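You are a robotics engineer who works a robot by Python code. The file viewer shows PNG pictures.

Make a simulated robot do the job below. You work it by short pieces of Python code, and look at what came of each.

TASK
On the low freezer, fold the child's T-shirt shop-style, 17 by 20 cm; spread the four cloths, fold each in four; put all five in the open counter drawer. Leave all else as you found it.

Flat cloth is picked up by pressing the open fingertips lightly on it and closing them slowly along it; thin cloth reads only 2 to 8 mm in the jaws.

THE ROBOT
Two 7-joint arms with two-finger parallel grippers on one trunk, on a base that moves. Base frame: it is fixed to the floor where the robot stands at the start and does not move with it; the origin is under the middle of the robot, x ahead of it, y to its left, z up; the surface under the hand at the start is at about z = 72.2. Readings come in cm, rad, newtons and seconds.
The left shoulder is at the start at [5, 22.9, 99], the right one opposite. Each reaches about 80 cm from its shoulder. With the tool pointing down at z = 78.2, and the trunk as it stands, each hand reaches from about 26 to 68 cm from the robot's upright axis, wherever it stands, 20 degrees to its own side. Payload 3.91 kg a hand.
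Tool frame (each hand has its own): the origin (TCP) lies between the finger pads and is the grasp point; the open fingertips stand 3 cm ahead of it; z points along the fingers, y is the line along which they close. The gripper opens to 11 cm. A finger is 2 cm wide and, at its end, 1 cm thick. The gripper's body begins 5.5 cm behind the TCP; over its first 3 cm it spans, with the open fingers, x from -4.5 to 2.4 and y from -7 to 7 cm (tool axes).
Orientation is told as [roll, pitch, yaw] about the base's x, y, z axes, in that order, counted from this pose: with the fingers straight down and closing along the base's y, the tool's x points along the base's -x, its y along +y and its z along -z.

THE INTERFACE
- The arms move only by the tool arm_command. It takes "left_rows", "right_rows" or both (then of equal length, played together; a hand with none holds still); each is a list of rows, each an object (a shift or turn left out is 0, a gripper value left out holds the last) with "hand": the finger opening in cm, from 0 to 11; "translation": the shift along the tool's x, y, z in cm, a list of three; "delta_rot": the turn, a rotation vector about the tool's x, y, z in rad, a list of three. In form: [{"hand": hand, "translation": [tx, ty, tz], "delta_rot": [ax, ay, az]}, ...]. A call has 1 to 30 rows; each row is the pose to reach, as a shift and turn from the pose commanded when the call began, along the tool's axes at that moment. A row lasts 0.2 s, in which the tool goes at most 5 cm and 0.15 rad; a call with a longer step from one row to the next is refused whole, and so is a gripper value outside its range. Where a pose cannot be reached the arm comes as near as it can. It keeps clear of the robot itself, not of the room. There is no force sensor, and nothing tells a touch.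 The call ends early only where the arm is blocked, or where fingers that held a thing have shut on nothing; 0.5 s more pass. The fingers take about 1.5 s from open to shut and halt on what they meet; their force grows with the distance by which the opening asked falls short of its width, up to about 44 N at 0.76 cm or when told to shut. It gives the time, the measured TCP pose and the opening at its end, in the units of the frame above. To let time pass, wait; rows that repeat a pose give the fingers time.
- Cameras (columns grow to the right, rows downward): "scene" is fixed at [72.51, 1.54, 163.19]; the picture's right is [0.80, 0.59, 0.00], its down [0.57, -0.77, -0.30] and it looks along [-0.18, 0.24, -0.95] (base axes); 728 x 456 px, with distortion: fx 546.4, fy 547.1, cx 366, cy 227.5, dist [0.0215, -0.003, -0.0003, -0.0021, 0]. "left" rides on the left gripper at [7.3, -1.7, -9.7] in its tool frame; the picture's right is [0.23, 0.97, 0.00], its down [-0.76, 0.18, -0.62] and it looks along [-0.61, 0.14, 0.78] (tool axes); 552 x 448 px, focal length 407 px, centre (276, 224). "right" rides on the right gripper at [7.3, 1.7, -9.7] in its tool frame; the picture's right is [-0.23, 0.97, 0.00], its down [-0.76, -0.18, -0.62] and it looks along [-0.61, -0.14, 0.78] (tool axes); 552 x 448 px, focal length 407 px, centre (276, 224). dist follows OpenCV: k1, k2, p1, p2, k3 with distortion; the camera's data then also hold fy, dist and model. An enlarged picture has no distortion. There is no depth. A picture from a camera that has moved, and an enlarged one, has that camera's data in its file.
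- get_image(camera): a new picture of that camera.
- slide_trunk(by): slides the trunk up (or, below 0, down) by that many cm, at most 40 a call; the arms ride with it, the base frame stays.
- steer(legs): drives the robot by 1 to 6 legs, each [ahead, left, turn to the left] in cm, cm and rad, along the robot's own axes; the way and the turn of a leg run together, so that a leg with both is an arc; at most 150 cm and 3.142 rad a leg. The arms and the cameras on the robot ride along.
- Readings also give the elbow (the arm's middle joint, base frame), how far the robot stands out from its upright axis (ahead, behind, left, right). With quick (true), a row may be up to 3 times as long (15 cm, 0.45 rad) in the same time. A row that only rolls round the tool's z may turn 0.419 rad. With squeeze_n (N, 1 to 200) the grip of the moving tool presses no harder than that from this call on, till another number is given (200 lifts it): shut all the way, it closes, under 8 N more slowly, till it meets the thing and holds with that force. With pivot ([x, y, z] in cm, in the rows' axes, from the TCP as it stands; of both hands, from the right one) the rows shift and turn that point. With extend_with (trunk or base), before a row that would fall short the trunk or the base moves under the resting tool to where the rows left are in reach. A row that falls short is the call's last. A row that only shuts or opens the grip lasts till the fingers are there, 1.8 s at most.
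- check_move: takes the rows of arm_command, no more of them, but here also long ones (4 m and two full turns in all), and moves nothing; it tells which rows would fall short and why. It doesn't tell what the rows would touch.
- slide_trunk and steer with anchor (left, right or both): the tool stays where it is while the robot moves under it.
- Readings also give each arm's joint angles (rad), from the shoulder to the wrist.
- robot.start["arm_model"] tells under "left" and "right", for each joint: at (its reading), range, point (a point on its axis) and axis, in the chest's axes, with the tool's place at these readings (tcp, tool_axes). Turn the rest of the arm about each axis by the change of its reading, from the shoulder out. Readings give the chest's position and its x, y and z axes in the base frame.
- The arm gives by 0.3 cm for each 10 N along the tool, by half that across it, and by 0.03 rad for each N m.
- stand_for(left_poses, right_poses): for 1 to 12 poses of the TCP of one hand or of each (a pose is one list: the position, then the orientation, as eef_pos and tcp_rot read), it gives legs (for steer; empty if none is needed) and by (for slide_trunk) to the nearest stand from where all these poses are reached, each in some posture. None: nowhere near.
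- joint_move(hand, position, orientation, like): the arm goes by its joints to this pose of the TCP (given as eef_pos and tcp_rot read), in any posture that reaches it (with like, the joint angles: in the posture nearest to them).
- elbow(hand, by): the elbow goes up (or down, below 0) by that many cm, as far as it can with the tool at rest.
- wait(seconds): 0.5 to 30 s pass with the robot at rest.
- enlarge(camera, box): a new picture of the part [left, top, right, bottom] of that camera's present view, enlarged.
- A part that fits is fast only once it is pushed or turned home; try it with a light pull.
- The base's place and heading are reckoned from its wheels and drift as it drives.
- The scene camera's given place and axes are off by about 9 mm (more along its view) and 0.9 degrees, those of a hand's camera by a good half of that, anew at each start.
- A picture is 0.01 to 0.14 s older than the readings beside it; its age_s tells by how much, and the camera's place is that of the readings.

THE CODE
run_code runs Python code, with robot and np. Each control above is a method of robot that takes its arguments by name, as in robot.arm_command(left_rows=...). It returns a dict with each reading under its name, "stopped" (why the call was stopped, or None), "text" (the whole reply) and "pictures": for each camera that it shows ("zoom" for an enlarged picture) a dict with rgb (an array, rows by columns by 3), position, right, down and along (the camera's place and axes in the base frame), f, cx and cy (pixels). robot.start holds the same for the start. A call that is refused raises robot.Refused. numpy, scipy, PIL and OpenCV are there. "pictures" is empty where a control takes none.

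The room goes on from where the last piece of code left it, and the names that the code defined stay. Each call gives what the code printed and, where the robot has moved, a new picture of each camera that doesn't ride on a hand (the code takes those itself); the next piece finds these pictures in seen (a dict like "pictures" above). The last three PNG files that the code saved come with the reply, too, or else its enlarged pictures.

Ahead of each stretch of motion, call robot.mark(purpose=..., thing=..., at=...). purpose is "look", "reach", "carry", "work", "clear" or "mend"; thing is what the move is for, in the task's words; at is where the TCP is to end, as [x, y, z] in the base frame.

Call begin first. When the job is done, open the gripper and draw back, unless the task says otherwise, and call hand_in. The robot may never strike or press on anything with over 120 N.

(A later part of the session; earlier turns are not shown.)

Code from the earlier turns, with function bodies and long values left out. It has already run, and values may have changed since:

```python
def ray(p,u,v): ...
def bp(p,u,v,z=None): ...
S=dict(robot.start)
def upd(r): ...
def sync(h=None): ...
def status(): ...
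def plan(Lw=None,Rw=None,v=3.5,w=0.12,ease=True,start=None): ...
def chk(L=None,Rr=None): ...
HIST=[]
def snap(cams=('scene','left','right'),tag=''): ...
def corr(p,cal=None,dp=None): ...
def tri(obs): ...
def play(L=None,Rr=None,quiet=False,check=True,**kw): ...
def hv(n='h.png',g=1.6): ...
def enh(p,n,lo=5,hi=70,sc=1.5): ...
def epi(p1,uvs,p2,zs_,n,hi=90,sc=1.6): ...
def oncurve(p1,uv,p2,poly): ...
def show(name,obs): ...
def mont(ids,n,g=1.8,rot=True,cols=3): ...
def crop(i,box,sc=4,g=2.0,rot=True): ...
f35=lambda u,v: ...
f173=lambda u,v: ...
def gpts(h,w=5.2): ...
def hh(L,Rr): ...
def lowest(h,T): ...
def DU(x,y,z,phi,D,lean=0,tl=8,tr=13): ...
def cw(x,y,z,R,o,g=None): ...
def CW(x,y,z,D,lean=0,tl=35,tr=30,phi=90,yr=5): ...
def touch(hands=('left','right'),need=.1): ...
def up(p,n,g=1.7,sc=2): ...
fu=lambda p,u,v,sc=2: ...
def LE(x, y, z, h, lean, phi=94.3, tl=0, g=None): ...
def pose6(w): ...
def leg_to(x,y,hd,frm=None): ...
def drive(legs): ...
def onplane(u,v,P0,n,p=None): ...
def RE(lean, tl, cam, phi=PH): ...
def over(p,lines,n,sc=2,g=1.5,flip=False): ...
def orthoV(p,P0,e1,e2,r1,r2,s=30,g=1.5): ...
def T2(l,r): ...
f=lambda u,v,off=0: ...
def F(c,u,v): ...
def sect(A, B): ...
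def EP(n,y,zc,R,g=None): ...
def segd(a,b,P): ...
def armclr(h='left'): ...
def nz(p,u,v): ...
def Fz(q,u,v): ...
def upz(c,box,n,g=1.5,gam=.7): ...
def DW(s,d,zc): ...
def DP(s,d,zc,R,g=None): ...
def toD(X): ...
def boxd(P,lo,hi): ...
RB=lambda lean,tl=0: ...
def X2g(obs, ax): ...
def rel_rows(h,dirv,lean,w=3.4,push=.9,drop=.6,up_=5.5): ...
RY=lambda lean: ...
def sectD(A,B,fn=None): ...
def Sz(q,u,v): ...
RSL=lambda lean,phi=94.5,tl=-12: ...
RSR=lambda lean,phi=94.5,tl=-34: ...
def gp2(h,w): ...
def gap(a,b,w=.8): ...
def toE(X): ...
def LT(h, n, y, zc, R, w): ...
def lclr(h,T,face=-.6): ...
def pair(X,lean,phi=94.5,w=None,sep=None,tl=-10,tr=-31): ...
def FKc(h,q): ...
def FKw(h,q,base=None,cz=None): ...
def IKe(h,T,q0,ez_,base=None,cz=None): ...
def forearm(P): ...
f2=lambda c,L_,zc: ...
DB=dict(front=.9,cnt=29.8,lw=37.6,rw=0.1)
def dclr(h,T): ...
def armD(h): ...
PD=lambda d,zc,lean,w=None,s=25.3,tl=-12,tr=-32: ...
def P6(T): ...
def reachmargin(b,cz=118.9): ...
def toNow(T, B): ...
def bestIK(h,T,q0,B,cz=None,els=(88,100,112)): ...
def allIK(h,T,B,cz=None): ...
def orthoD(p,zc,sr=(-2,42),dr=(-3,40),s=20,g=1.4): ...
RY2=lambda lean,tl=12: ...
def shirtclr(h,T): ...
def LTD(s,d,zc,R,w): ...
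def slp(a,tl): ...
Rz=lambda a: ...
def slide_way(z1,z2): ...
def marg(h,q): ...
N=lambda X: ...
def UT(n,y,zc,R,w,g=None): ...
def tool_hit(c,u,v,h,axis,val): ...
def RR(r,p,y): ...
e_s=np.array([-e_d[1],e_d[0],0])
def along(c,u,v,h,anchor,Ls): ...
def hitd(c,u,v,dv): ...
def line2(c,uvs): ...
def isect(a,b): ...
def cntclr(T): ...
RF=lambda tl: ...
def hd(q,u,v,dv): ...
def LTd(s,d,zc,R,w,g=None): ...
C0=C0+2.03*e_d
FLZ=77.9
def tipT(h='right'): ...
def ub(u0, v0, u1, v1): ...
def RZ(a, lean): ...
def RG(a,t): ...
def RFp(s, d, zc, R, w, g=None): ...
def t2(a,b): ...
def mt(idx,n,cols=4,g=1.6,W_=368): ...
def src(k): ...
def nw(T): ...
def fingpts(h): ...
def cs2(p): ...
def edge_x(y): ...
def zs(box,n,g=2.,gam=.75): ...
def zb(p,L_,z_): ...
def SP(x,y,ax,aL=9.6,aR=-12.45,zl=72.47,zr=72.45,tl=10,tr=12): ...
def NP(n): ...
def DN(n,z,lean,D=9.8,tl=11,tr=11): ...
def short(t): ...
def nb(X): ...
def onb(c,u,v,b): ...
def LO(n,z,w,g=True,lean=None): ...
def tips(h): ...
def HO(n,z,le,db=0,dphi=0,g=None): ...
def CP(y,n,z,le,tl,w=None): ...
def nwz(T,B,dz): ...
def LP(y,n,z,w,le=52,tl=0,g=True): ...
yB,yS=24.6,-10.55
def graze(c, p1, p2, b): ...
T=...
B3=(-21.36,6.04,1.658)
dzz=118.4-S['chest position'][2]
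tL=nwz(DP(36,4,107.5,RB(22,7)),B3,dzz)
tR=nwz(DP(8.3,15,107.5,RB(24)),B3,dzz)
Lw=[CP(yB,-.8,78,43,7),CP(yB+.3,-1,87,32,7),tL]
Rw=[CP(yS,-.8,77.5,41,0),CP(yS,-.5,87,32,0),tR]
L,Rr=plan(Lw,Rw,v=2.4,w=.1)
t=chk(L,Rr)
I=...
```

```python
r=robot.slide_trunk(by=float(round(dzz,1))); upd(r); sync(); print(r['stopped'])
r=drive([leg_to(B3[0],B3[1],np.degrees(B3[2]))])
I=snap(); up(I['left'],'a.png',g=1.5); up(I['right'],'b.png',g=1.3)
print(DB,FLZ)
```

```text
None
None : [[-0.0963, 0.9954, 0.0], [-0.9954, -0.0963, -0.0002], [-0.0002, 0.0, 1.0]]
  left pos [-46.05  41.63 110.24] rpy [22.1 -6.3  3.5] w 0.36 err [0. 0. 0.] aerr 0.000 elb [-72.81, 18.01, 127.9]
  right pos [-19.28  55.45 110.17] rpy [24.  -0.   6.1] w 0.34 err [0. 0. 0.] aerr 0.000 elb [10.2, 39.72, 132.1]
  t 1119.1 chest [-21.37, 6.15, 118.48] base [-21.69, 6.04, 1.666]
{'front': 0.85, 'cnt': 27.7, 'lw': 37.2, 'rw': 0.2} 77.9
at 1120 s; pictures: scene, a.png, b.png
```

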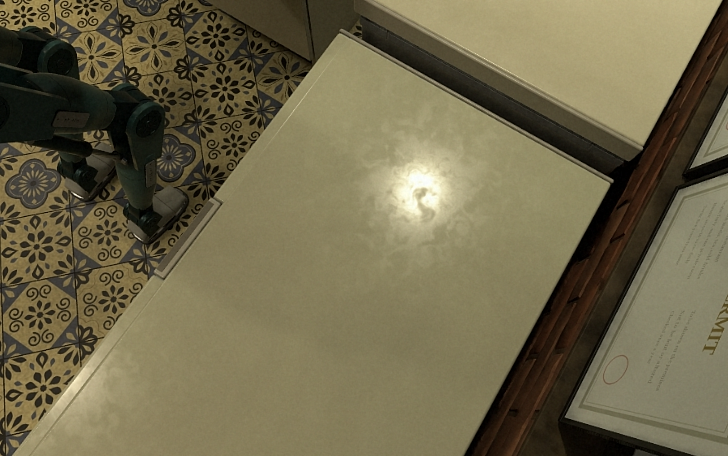

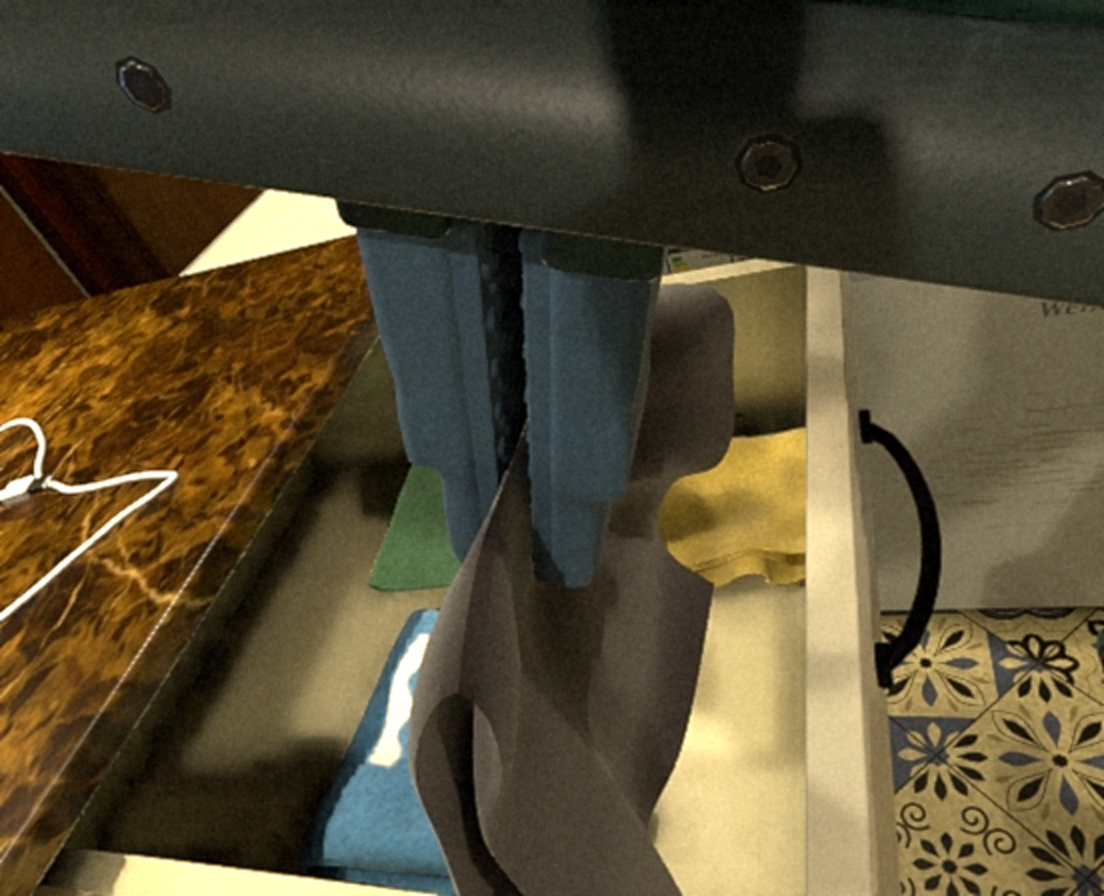

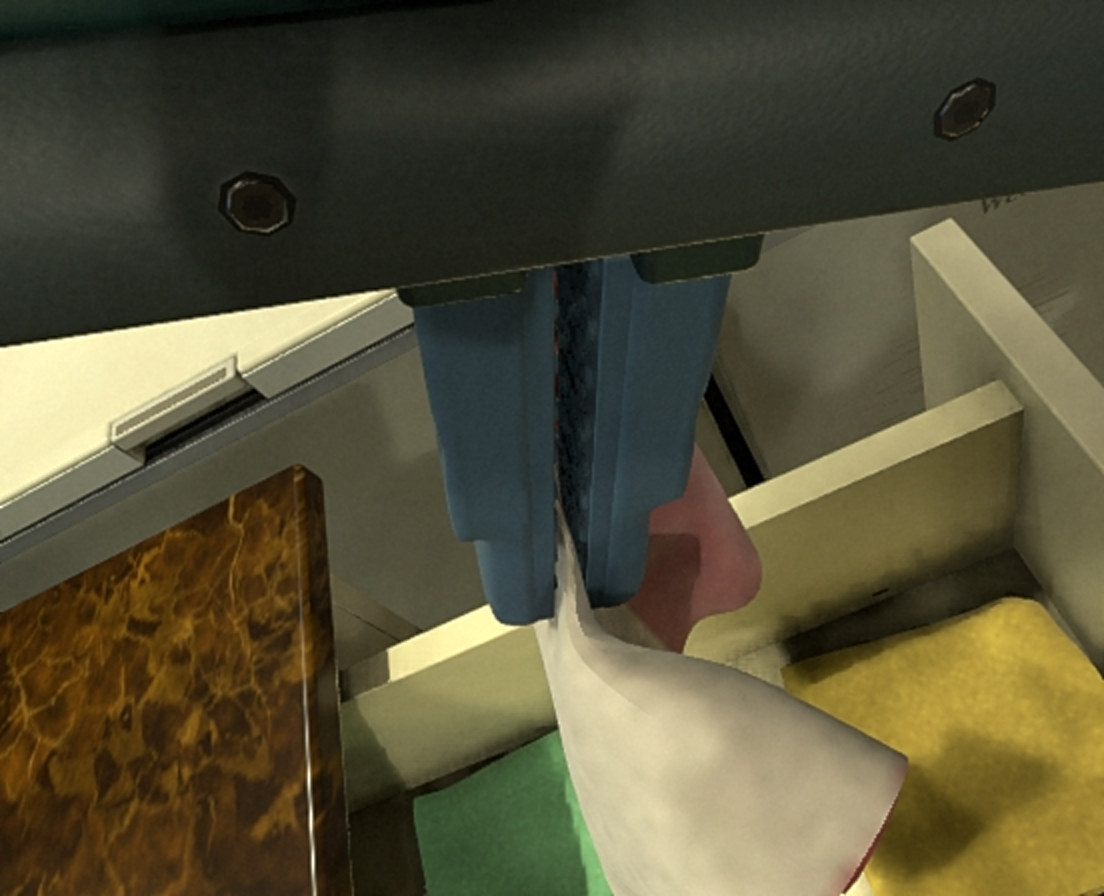

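```python
cl=corr(I['left']); cr=corr(I['right'])
print('rim inner',f2(cr,((1022,408),(760,515),(390,681),(345,702)),90.3))
print('floor corner/edge',f2(cr,((1015,548),(790,637),(1100,652)),77.9))
print('panel inner top',f2(cr,((912,240),(1102,472)),91.9),f2(cl,((807,270),(807,600),(806,890)),91.9))
print('counter top edge',f2(cr,((297,467),(305,700),(315,890)),96),f2(cl,((330,380),(150,625),(20,820)),96),'lower',f2(cr,((325,500),(350,890)),93.8),f2(cl,((310,455),(70,838)),93.8))
print('left rim inner',f2(cl,((70,851),(440,893)),90.3))
print('green',f2(cr,((415,800),(556,732),(428,890)),78.4),f2(cl,((370,587),(412,466)),78.4),'yellow',f2(cr,((783,668),(1035,602),(850,880)),78.8),f2(cl,((725,585),(800,583)),78.4),'shirt',f2(cl,((420,613),(305,865)),79.5))
```

```text
rim inner [[0.14, 1.04], [-0.03, 11.23], [0.34, 28.28], [0.43, 30.57]]
floor corner/edge [[0.37, 0.87], [0.39, 12.38], [6.05, 0.41]]
panel inner top [[-8.12, 0.89], [4.22, 0.91]] [[3.42, 1.55], [26.27, 1.38], [36.39, 1.34]]
counter top edge [[-7.99, 28.36], [2.69, 28.48], [8.93, 28.43]] [[12.73, 27.75], [29.79, 28.98], [38.44, 28.91]] lower [[-7.51, 28.53], [8.7, 28.64]] [[16.68, 28.54], [38.15, 28.7]]
left rim inner [[37.6, 32.83], [37.27, 13.96]]
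green [[1.37, 34.42], [0.72, 25.6], [5.92, 34.31]] [[14.02, 34.51], [1.15, 36.07]] yellow [[2.02, 13.28], [3.34, 1.72], [11.33, 14.23]] [[14.94, 8.21], [14.98, 3.85]] shirt [[17.28, 28.31], [33.58, 29.12]]
at 1120 s; pictures: none, as the robot has not moved
```

```python
sync(); DB['front']=1.1; DB['cnt']=28.2
sS=8.4
Rw=[DP(sS,22,102,RB(24)),DP(sS,25.3,96.5,RB(25)),DP(sS,27,93.6,RB(26))]
Lw=[DP(35,5,107.3,RB(14,7)),DP(34,6,107,RB(7,7)),DP(33.5,6.5,107,RB(3,7))]
L,Rr=plan(Lw,Rw,v=1.9,w=.1); print(len(L),dclr('right',Rr).min(0),hh(L,Rr).min(),short(chk(L,Rr)))
robot.mark(purpose='carry',thing='folded striped cloth into the drawer',at=list(np.round(DP(sS,16.1,79.6,RB(24))[0],1)))
if dclr('right',Rr).min()>.8:
    play(L,Rr); print(armD('right'))
    I=snap(('left','right')); up(I['left'],'a.png',g=1.5); up(I['right'],'b.png',g=1.3)
```

```text
11 [17.   7.7 23.6  0.  15. ] 14.7 OK
at 1120 s; pictures: scene
```

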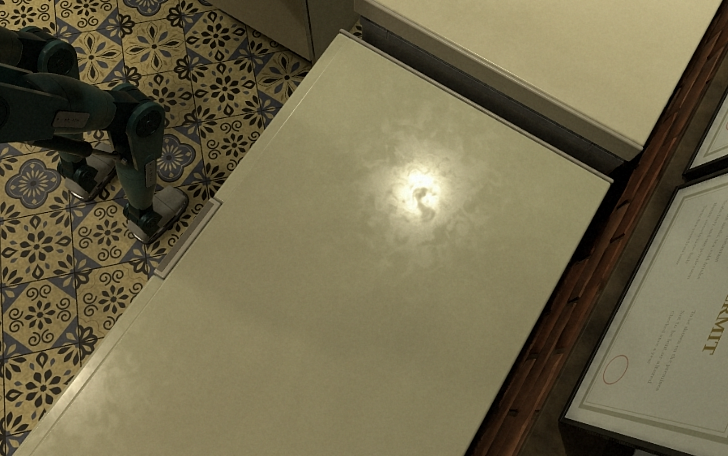

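```python
Rw=[DP(sS,21.5,102,RB(27)),DP(sS,24.8,96.5,RB(31)),DP(sS,26.3,93.6,RB(33))]
L,Rr=plan(Lw,Rw,v=1.9,w=.1); print(len(L),dclr('right',Rr).min(0),hh(L,Rr).min(),short(chk(L,Rr)))
if dclr('right',Rr).min()>.5:
    play(L,Rr); print(armD('right'))
    I=snap(('left','right')); up(I['left'],'a.png',g=1.5); up(I['right'],'b.png',g=1.3)
```

```text
11 [15.1  7.5 23.1  0.6 14.8] 14.4 OK
  left pos [-43.69  45.48 109.93] rpy [ 3.4 -6.9  5.4] w 0.34 err [ 0.02 -0.03  0.01] aerr 0.008 elb [-68.78, 24.7, 129.9]
  right pos [-20.31  66.42  96.04] rpy [33.1  0.   6. ] w 0.34 err [ 0.    0.01 -0.03] aerr 0.002 elb [5.59, 43.6, 123.51]
  t 1123.1 chest [-21.37, 6.16, 118.47] base [-21.7, 6.04, 1.666]
[24.  23.2 36.  21.1]
at 1123 s; pictures: scene, a.png, b.png
```

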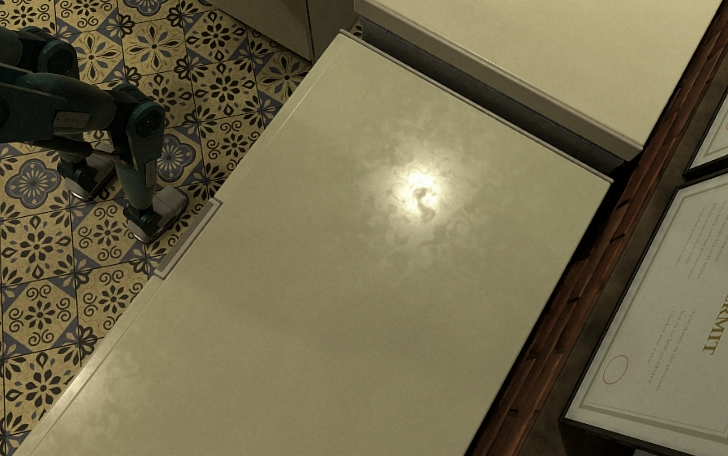

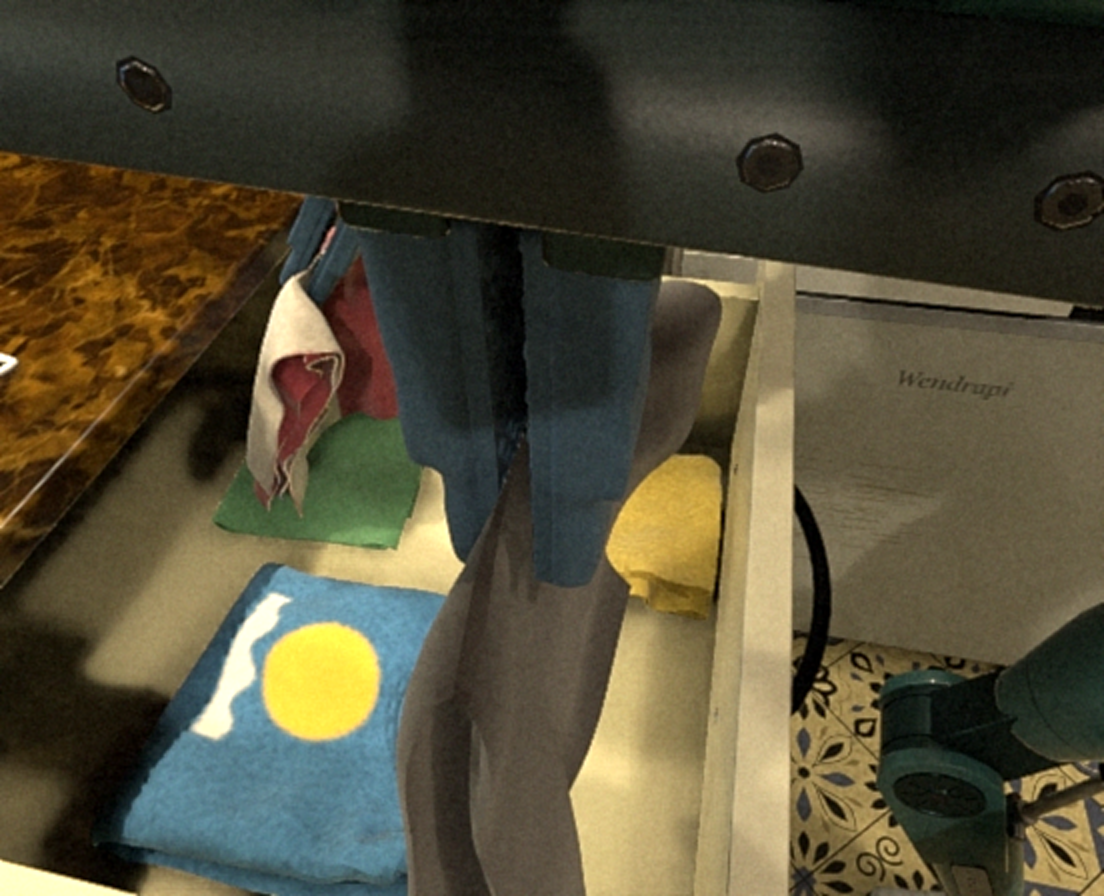

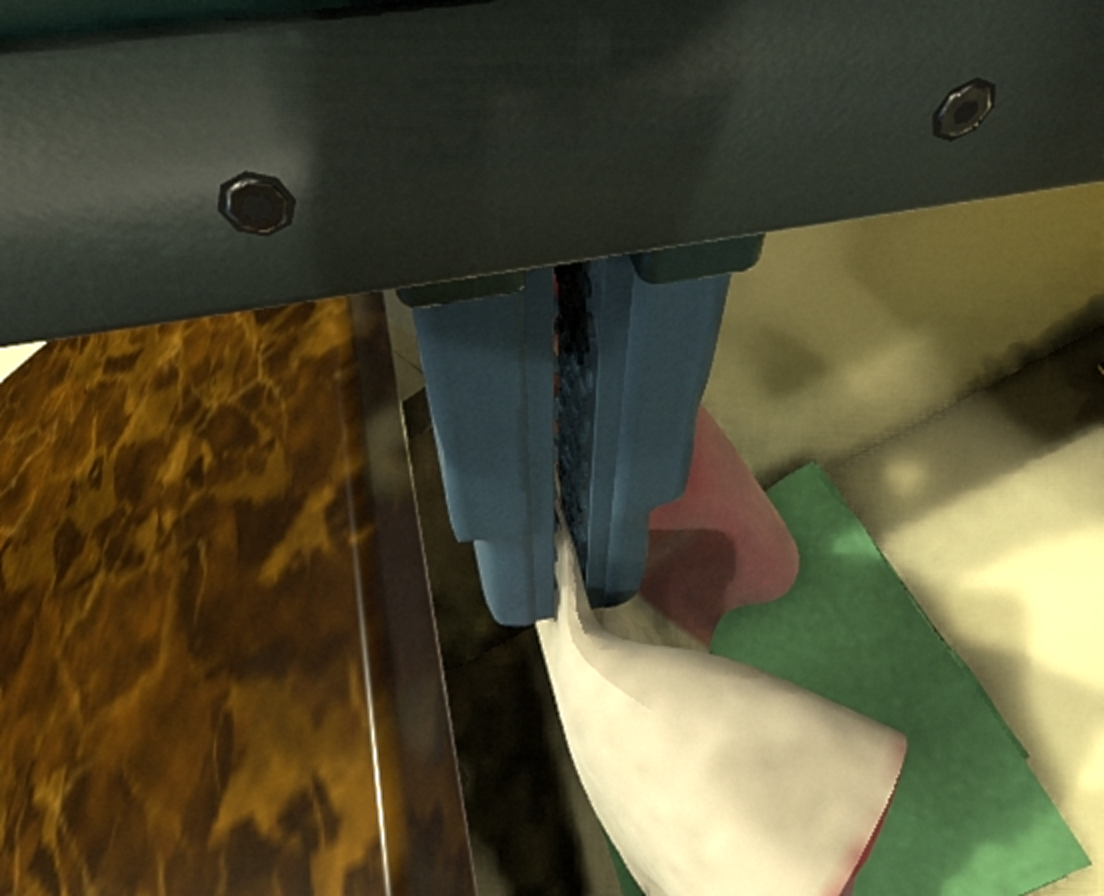

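```python
pl=corr(upz('left',ub(190,260,460,560),'a.png',1.4,.7))
def ons(c,u,v,s_,z=False):
    _,uu,vv=(Fz if z else F)(c,u,v); d=ray(c,uu,vv); t=(s_-(c['position']-C0)@e_s)/(d@e_s); return np.round(toD(c['position']+t*d)[1:],2).tolist()
cl=corr(I['left']); print([[ons(cl,u,v,s_) for s_ in(12,13.5,15)] for u,v in((301,516),(268,510),(340,355))], toD(cl['position']))
```

```text
[[[29.02, 77.98], [27.79, 79.96], [26.55, 81.94]], [[31.4, 78.06], [30.05, 80.04], [28.69, 82.01]], [[22.94, 92.3], [22.0, 93.58], [21.06, 94.86]]] [ 42.70771461   3.67711368 118.47967523]
at 1124 s; pictures: a.png
```

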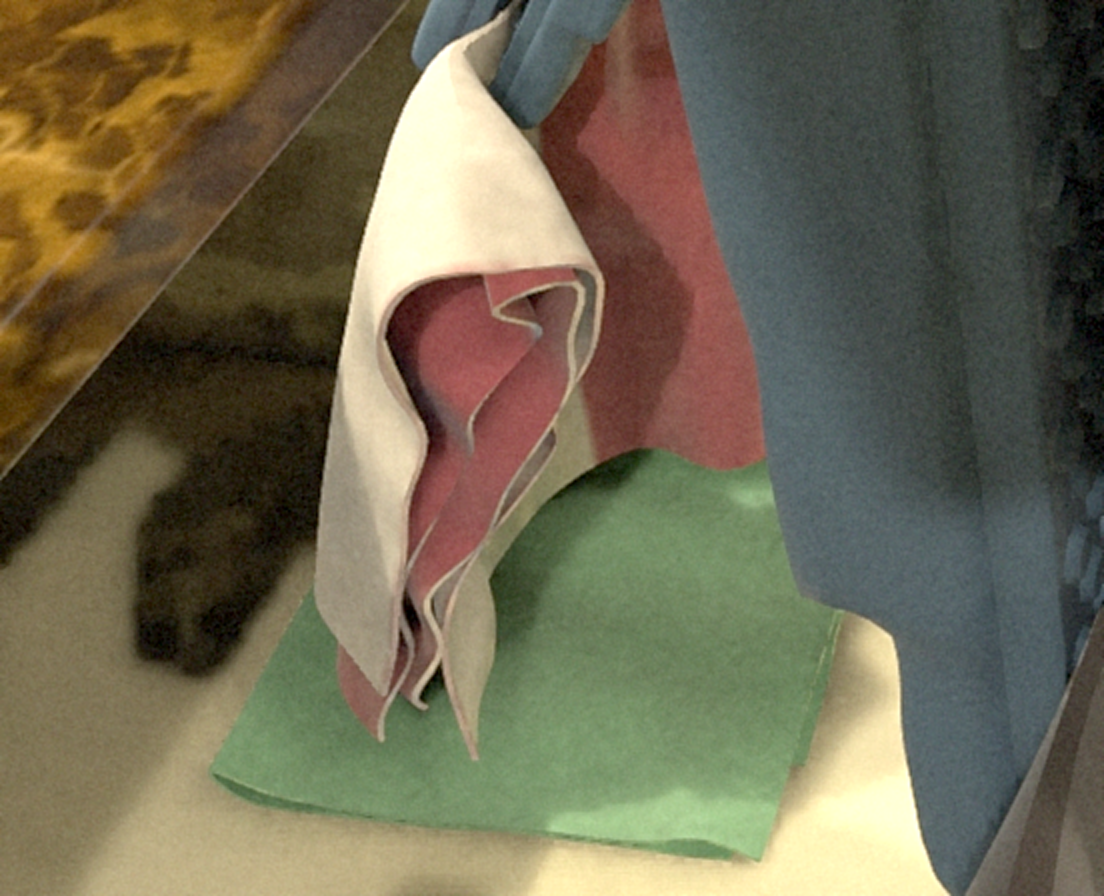

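```python
Rw=[DP(sS,25.3,92.4,RB(33)),DP(sS,23.7,91.1,RB(32)),DP(sS,21.5,88.8,RB(30))]
_,Rr=plan(None,Rw,v=1.1,w=.1); print(len(Rr),dclr('right',Rr).min(0))
play(None,Rr); print(armD('right'))
I=snap(('left','right')); pl=corr(upz('left',ub(190,290,480,600),'a.png',1.4,.7)); up(I['right'],'b.png',g=1.3)
```

```text
8 [ 9.1  4.4 21.   0.8 10.1]
  left pos [-43.69  45.47 109.92] rpy [ 3.4 -6.9  5.4] w 0.34 err [ 0.02 -0.04 -0.  ] aerr 0.008 elb [-68.78, 24.7, 129.9]
  right pos [-19.84  61.75  91.31] rpy [29.8  0.   6.1] w 0.34 err [-0.02 -0.02 -0.04] aerr 0.004 elb [6.39, 43.69, 121.69]
  t 1126.2 chest [-21.35, 6.16, 118.47] base [-21.7, 6.04, 1.666]
[18.5 19.4 33.7 21.2]
at 1126 s; pictures: scene, a.png, b.png
```

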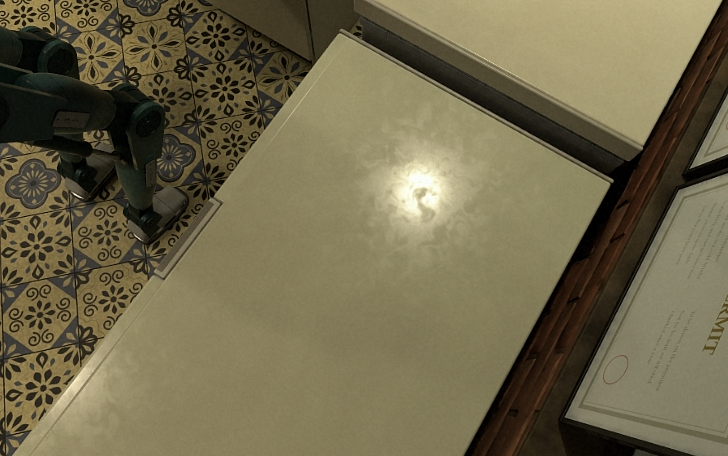

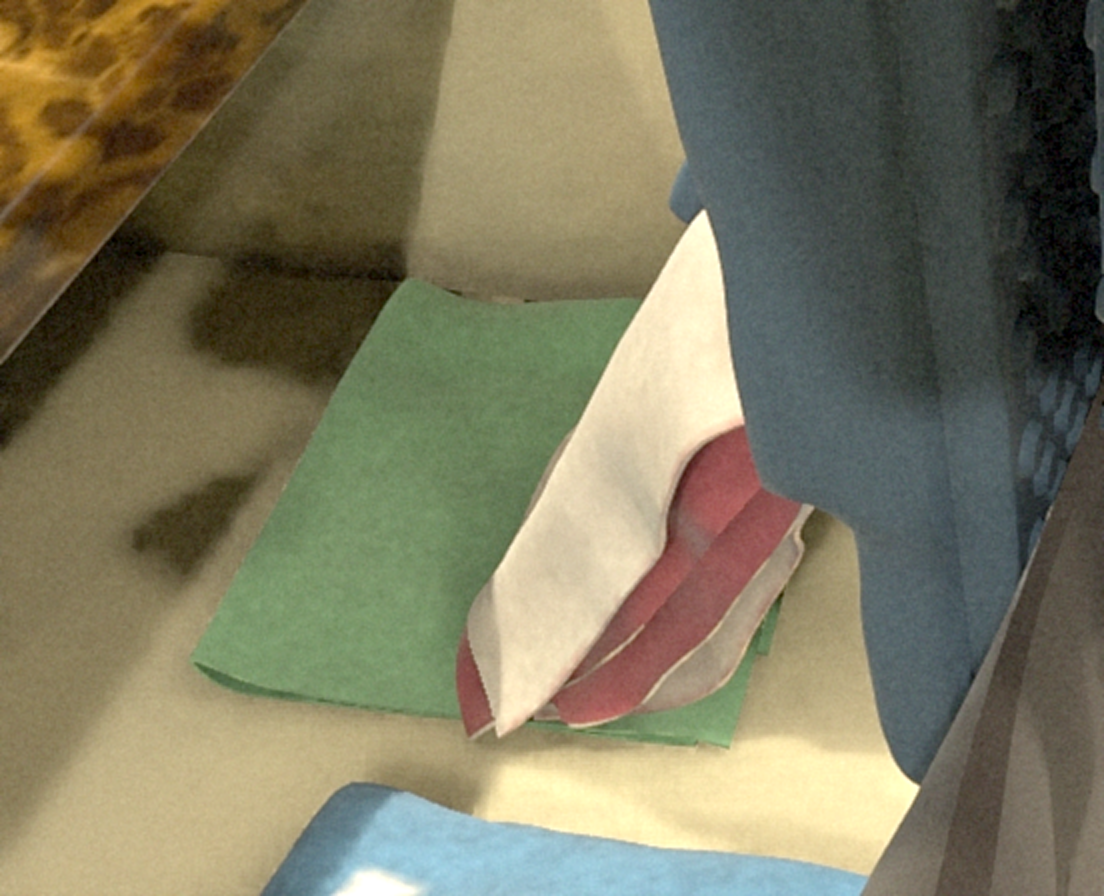

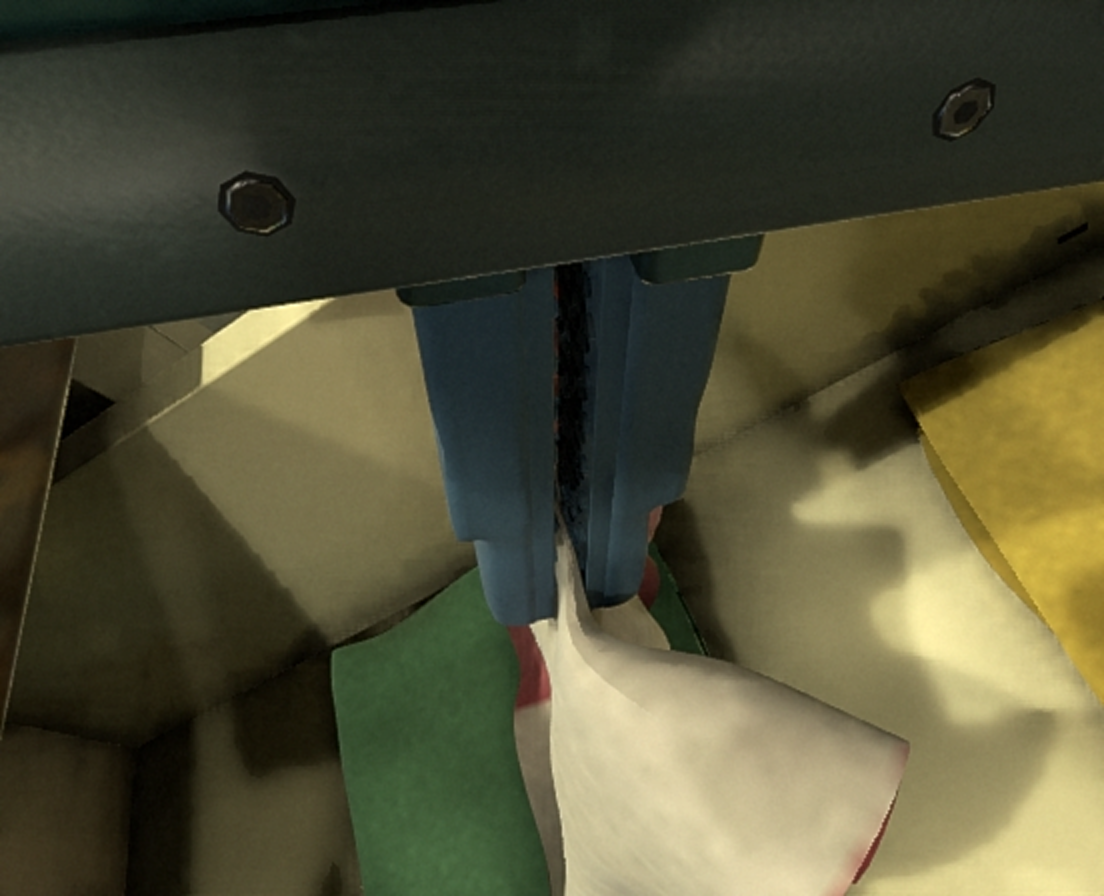

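```python
Rw=[DP(sS,18.9,86,RB(27)),DP(sS,16.4,83.2,RB(24))]
_,Rr=plan(None,Rw,v=1.2,w=.1); print(len(Rr),dclr('right',Rr).min(0),shirtclr('right',Rr).min())
play(None,Rr); print(armD('right'))
I=snap(('left','right')); pl=corr(upz('left',ub(190,290,480,600),'a.png',1.4,.7)); up(I['right'],'b.png',g=1.3)
```

```text
8 [ 3.5  3.7 19.6  5.9  4.6] 8.5
  left pos [-43.7   45.47 109.93] rpy [ 3.4 -6.9  5.4] w 0.34 err [ 0.01 -0.04  0.01] aerr 0.008 elb [-68.78, 24.7, 129.9]
  right pos [-19.27  56.97  85.89] rpy [24.2  0.   6. ] w 0.34 err [ 0.05 -0.   -0.  ] aerr 0.003 elb [6.38, 43.89, 119.29]
  t 1128.1 chest [-21.35, 6.14, 118.38] base [-21.7, 6.04, 1.666]
[13.  15.3 31.6 22. ]
at 1128 s; pictures: scene, a.png, b.png
```

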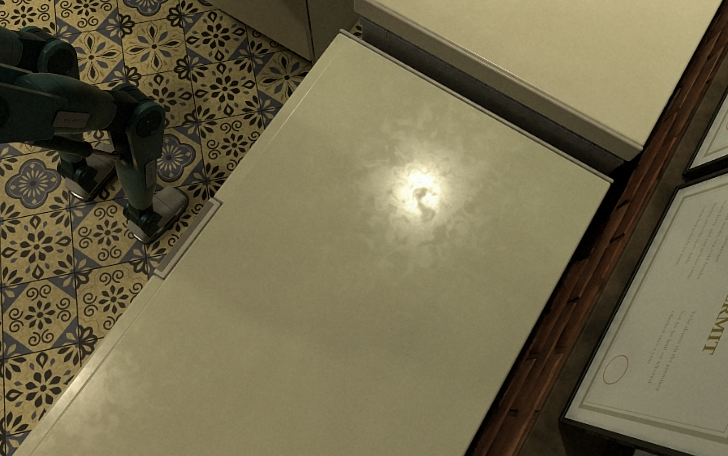

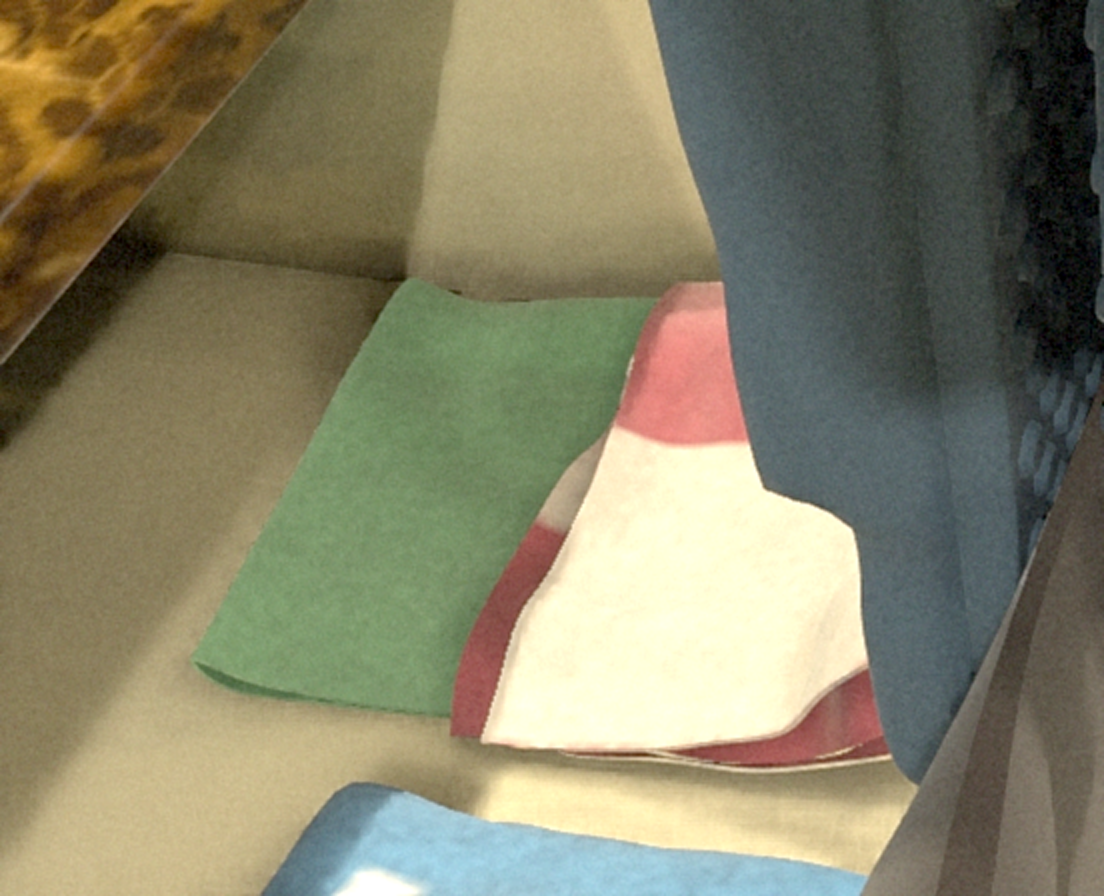

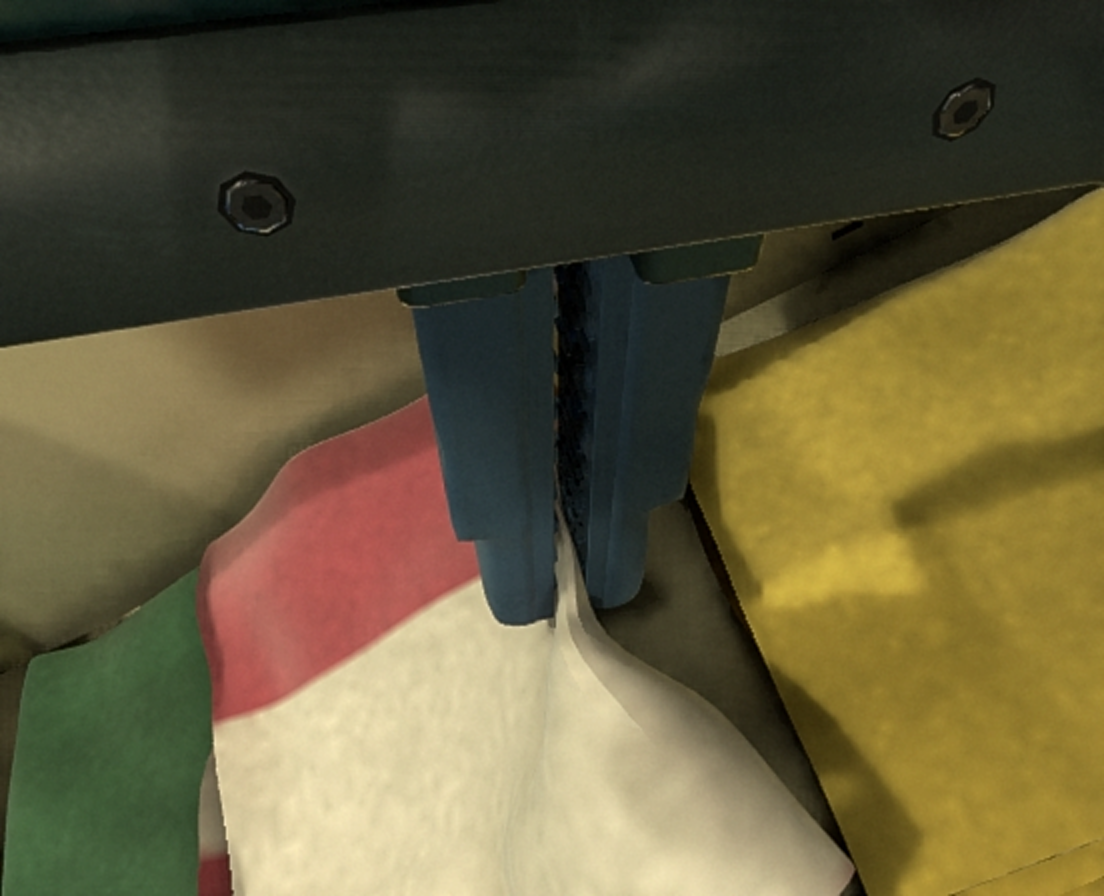

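```python
cr=corr(I['right']); cl=corr(I['left'])
for nm,obs in (('fold corner',[Fz(pl,668,284),F(cr,206,551)]),('stripe top',[Fz(pl,616,425),F(cr,214,721)]),('stripe L3',[Fz(pl,537,525),F(cr,200,860)])):
    X,e=tri(obs); print(nm,np.round(toD(X),2),e)
print([np.round(toD(bp(*Fz(pl,u,v),79.6))[:2],1).tolist() for u,v in((452,735),(483,742),(770,768),(195,660),(408,280))])
pr=corr(upz('right',ub(100,380,480,760),'a.png',1.5,.7))
pl2=corr(upz('left',ub(320,370,420,470),'b.png',1.3,.7))
```

```text
fold corner [ 0.63 27.88 79.4 ] [0.24, 0.24]
stripe top [ 6.59 26.64 80.27] [0.19, 0.19]
stripe L3 [ 9.34 27.63 79.5 ] [0.17, 0.17]
[[15.4, 27.0], [15.5, 26.2], [14.9, 20.0], [14.6, 33.6], [1.6, 34.7]]
at 1128 s; pictures: a.png, b.png
```

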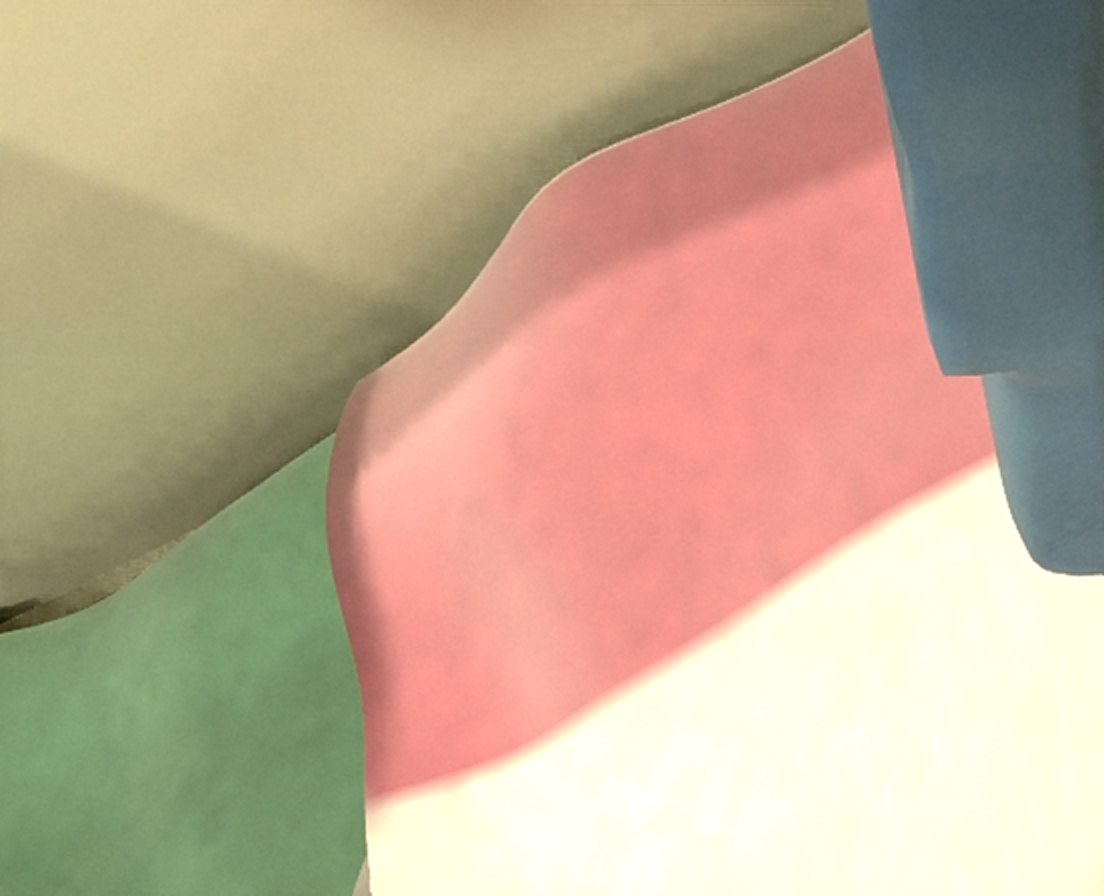

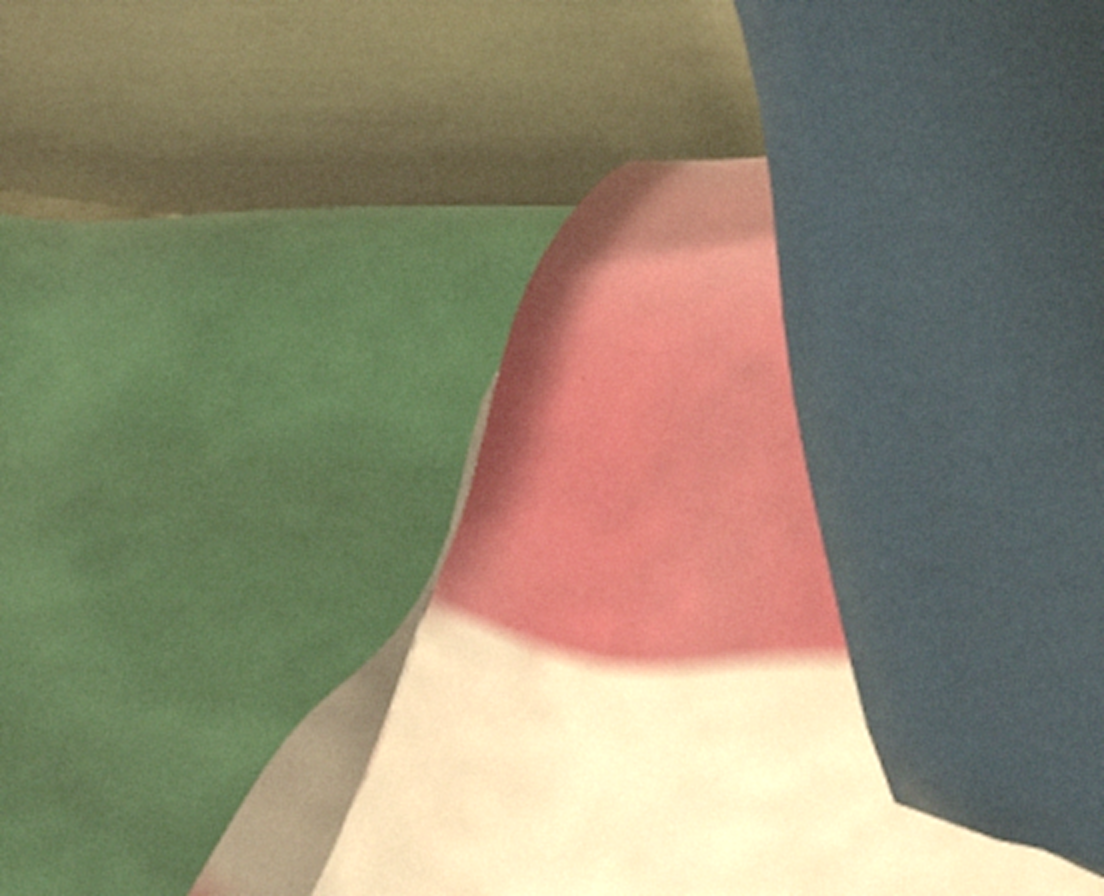

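```python
for s_ in (.6,1.3):
    print(s_,[ons(pr,u,v,s_,True) for u,v in((357,383),(430,325),(490,265),(550,185),(620,143),(740,95),(868,32))])
print('stripe',[ons(cr,u,v,6.6) for u,v in((214,721),(260,712),(330,672),(400,625),(480,577))])
print('free edges',[ons(pl,u,v,15.3,True) for u,v in((452,735),(560,752),(660,760),(770,768),(885,757),(790,728),(860,668))])
im=HIST[-4]; print(len(HIST),[(h['cam'],np.round(h['tcp'][0],1)) for h in HIST[-6:]])
up(HIST[-4],'a.png',g=1.5)
```

```text
0.6 [[27.67, 79.28], [26.24, 79.64], [24.97, 80.11], [23.53, 80.84], [22.5, 80.94], [21.0, 80.77], [19.33, 80.75]]
1.3 [[26.97, 80.03], [25.62, 80.37], [24.4, 80.82], [23.03, 81.52], [22.05, 81.61], [20.62, 81.45], [19.03, 81.43]]
stripe [[26.64, 80.02], [25.7, 79.53], [23.36, 79.94], [21.02, 80.59], [18.73, 81.07]]
free edges [[27.1, 79.4], [24.59, 79.43], [22.26, 79.74], [19.76, 80.09], [17.14, 81.11], [19.09, 81.56], [17.3, 83.83]]
779 [('left', array([-43.7,  45.5, 109.9])), ('right', array([-20.3,  66.4,  96. ])), ('left', array([-43.7,  45.5, 109.9])), ('right', array([-19.8,  61.8,  91.3])), ('left', array([-43.7,  45.5, 109.9])), ('right', array([-19.3,  57. ,  85.9]))]
at 1128 s; pictures: a.png
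```

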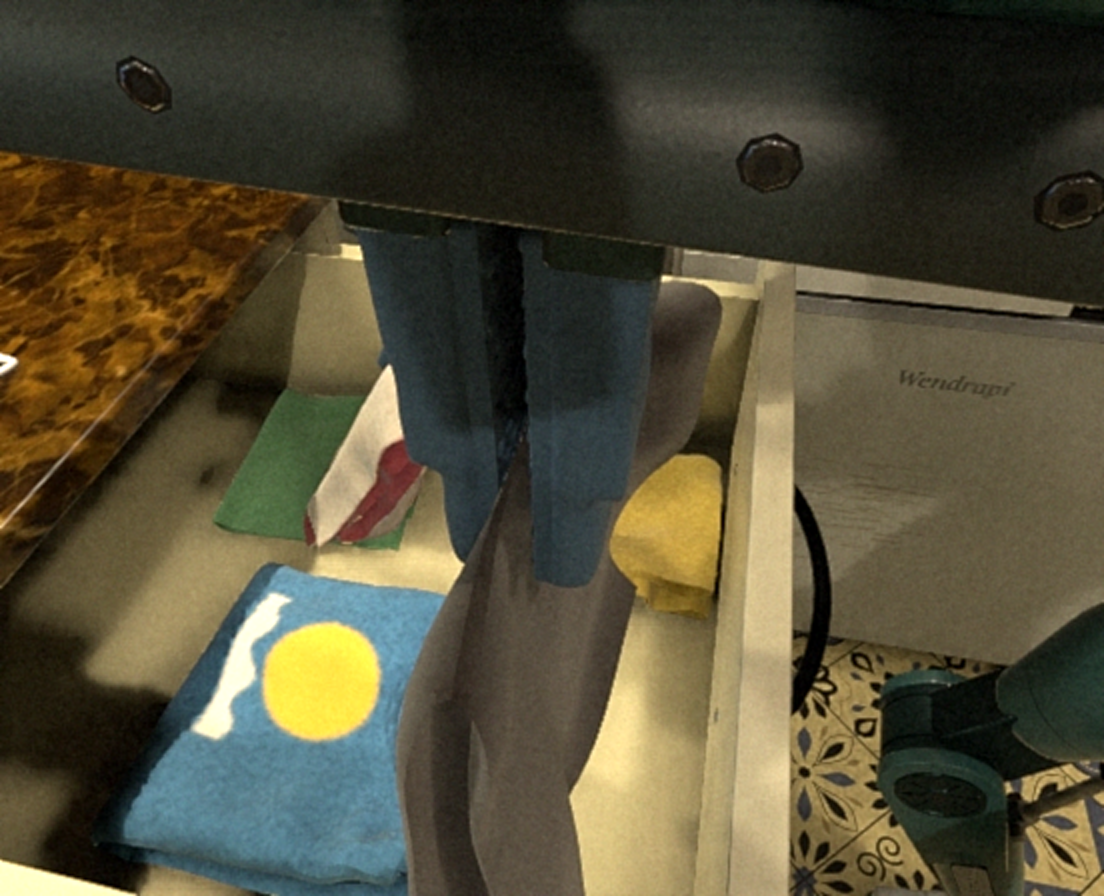

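```python
Rw=[DP(sS+.2,14.6,82.1,RB(18)),DP(sS+.3,13.0,80.8,RB(13))]
_,Rr=plan(None,Rw,v=.9,w=.07); print(len(Rr),dclr('right',Rr).min(0),shirtclr('right',Rr).min())
if dclr('right',Rr).min()>.9:
    play(None,Rr); print(armD('right'))
    I=snap(('left','right')); pl=corr(upz('left',ub(190,290,480,600),'a.png',1.4,.7)); up(I['right'],'b.png',g=1.3)
```

```text
6 [ 2.1  3.7 19.1  9.   2.5] 7.9
  left pos [-43.71  45.47 109.92] rpy [ 3.4 -6.9  5.4] w 0.34 err [ 0.   -0.04 -0.  ] aerr 0.008 elb [-68.78, 24.7, 129.9]
  right pos [-19.27  54.07  83.63] rpy [13.2  0.1  5.9] w 0.34 err [ 0.05 -0.02 -0.04] aerr 0.005 elb [6.1, 44.0, 117.89]
  t 1129.9 chest [-21.35, 6.13, 118.38] base [-21.7, 6.04, 1.666]
[12.3 14.6 30.9 21.1]
at 1130 s; pictures: scene, a.png, b.png
```

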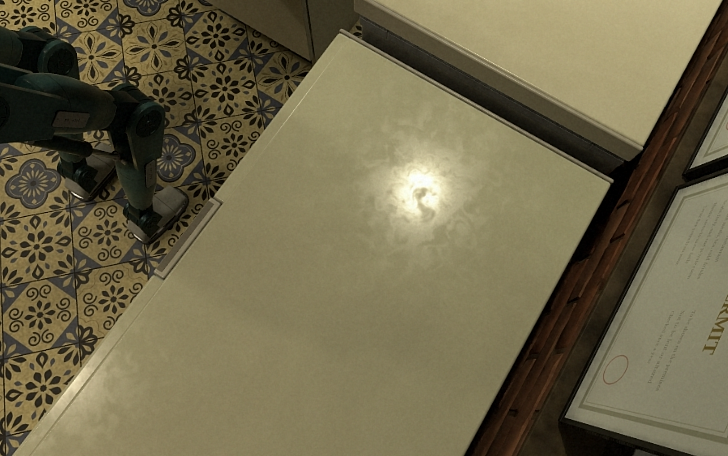

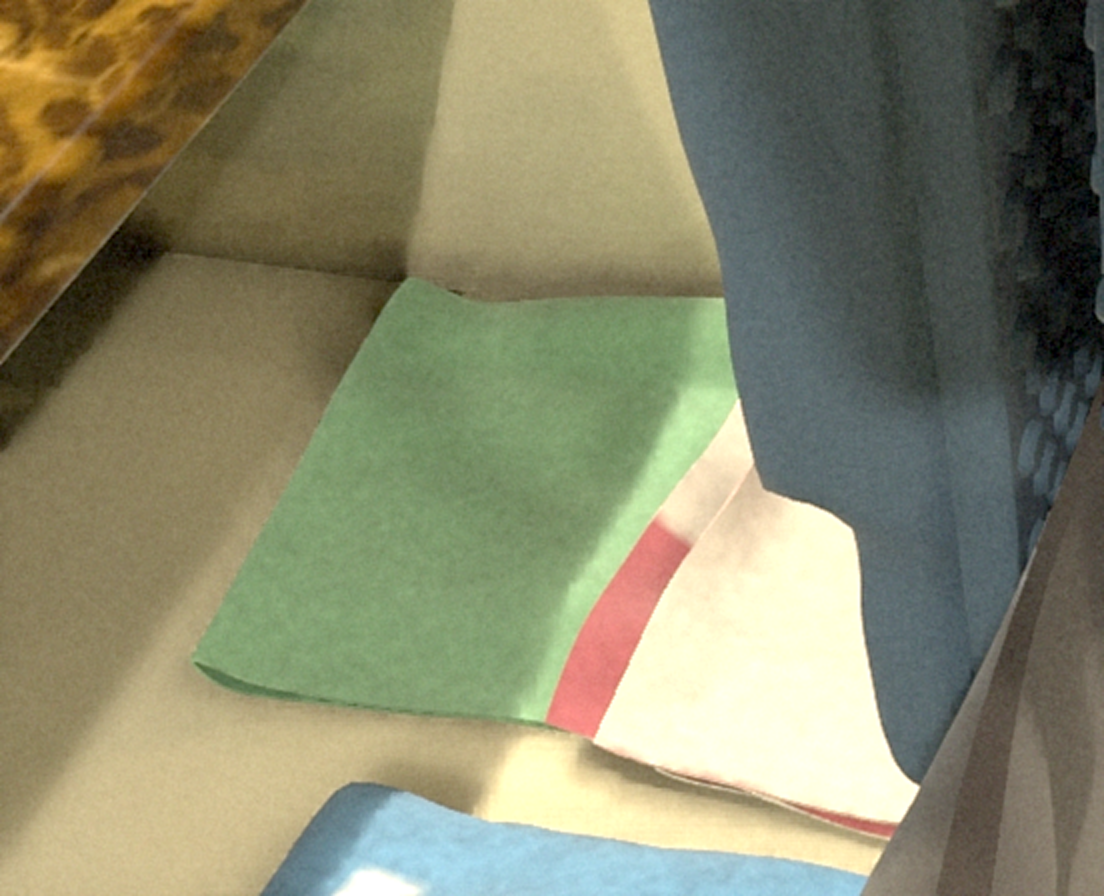

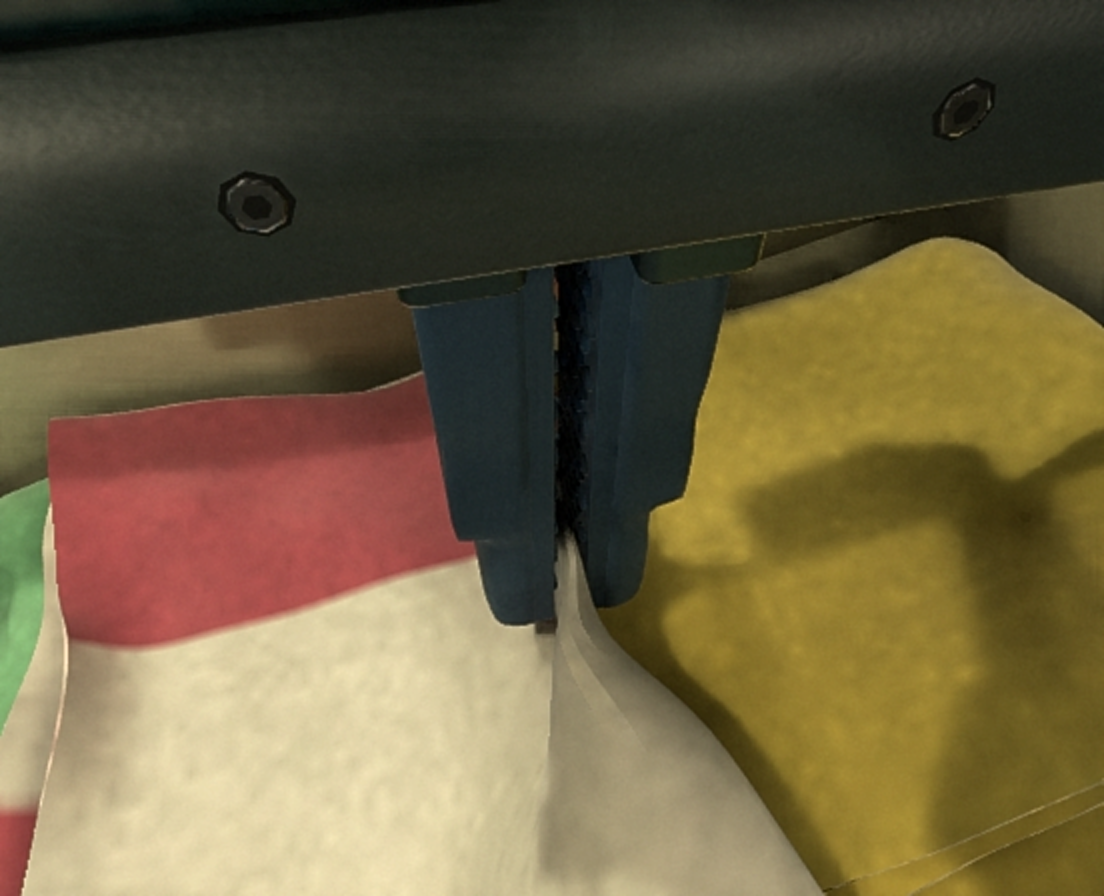

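```python
import inspect
status()
```

```text
  left pos [-43.71  45.47 109.92] rpy [ 3.4 -6.9  5.4] w 0.34 err [ 0.   -0.04 -0.  ] aerr 0.008 elb [-68.78, 24.7, 129.9]
  right pos [-19.27  54.07  83.63] rpy [13.2  0.1  5.9] w 0.34 err [ 0.05 -0.02 -0.04] aerr 0.005 elb [6.1, 44.0, 117.89]
  t 1129.9 chest [-21.35, 6.13, 118.38] base [-21.7, 6.04, 1.666]
at 1130 s; pictures: none, as the robot has not moved
```

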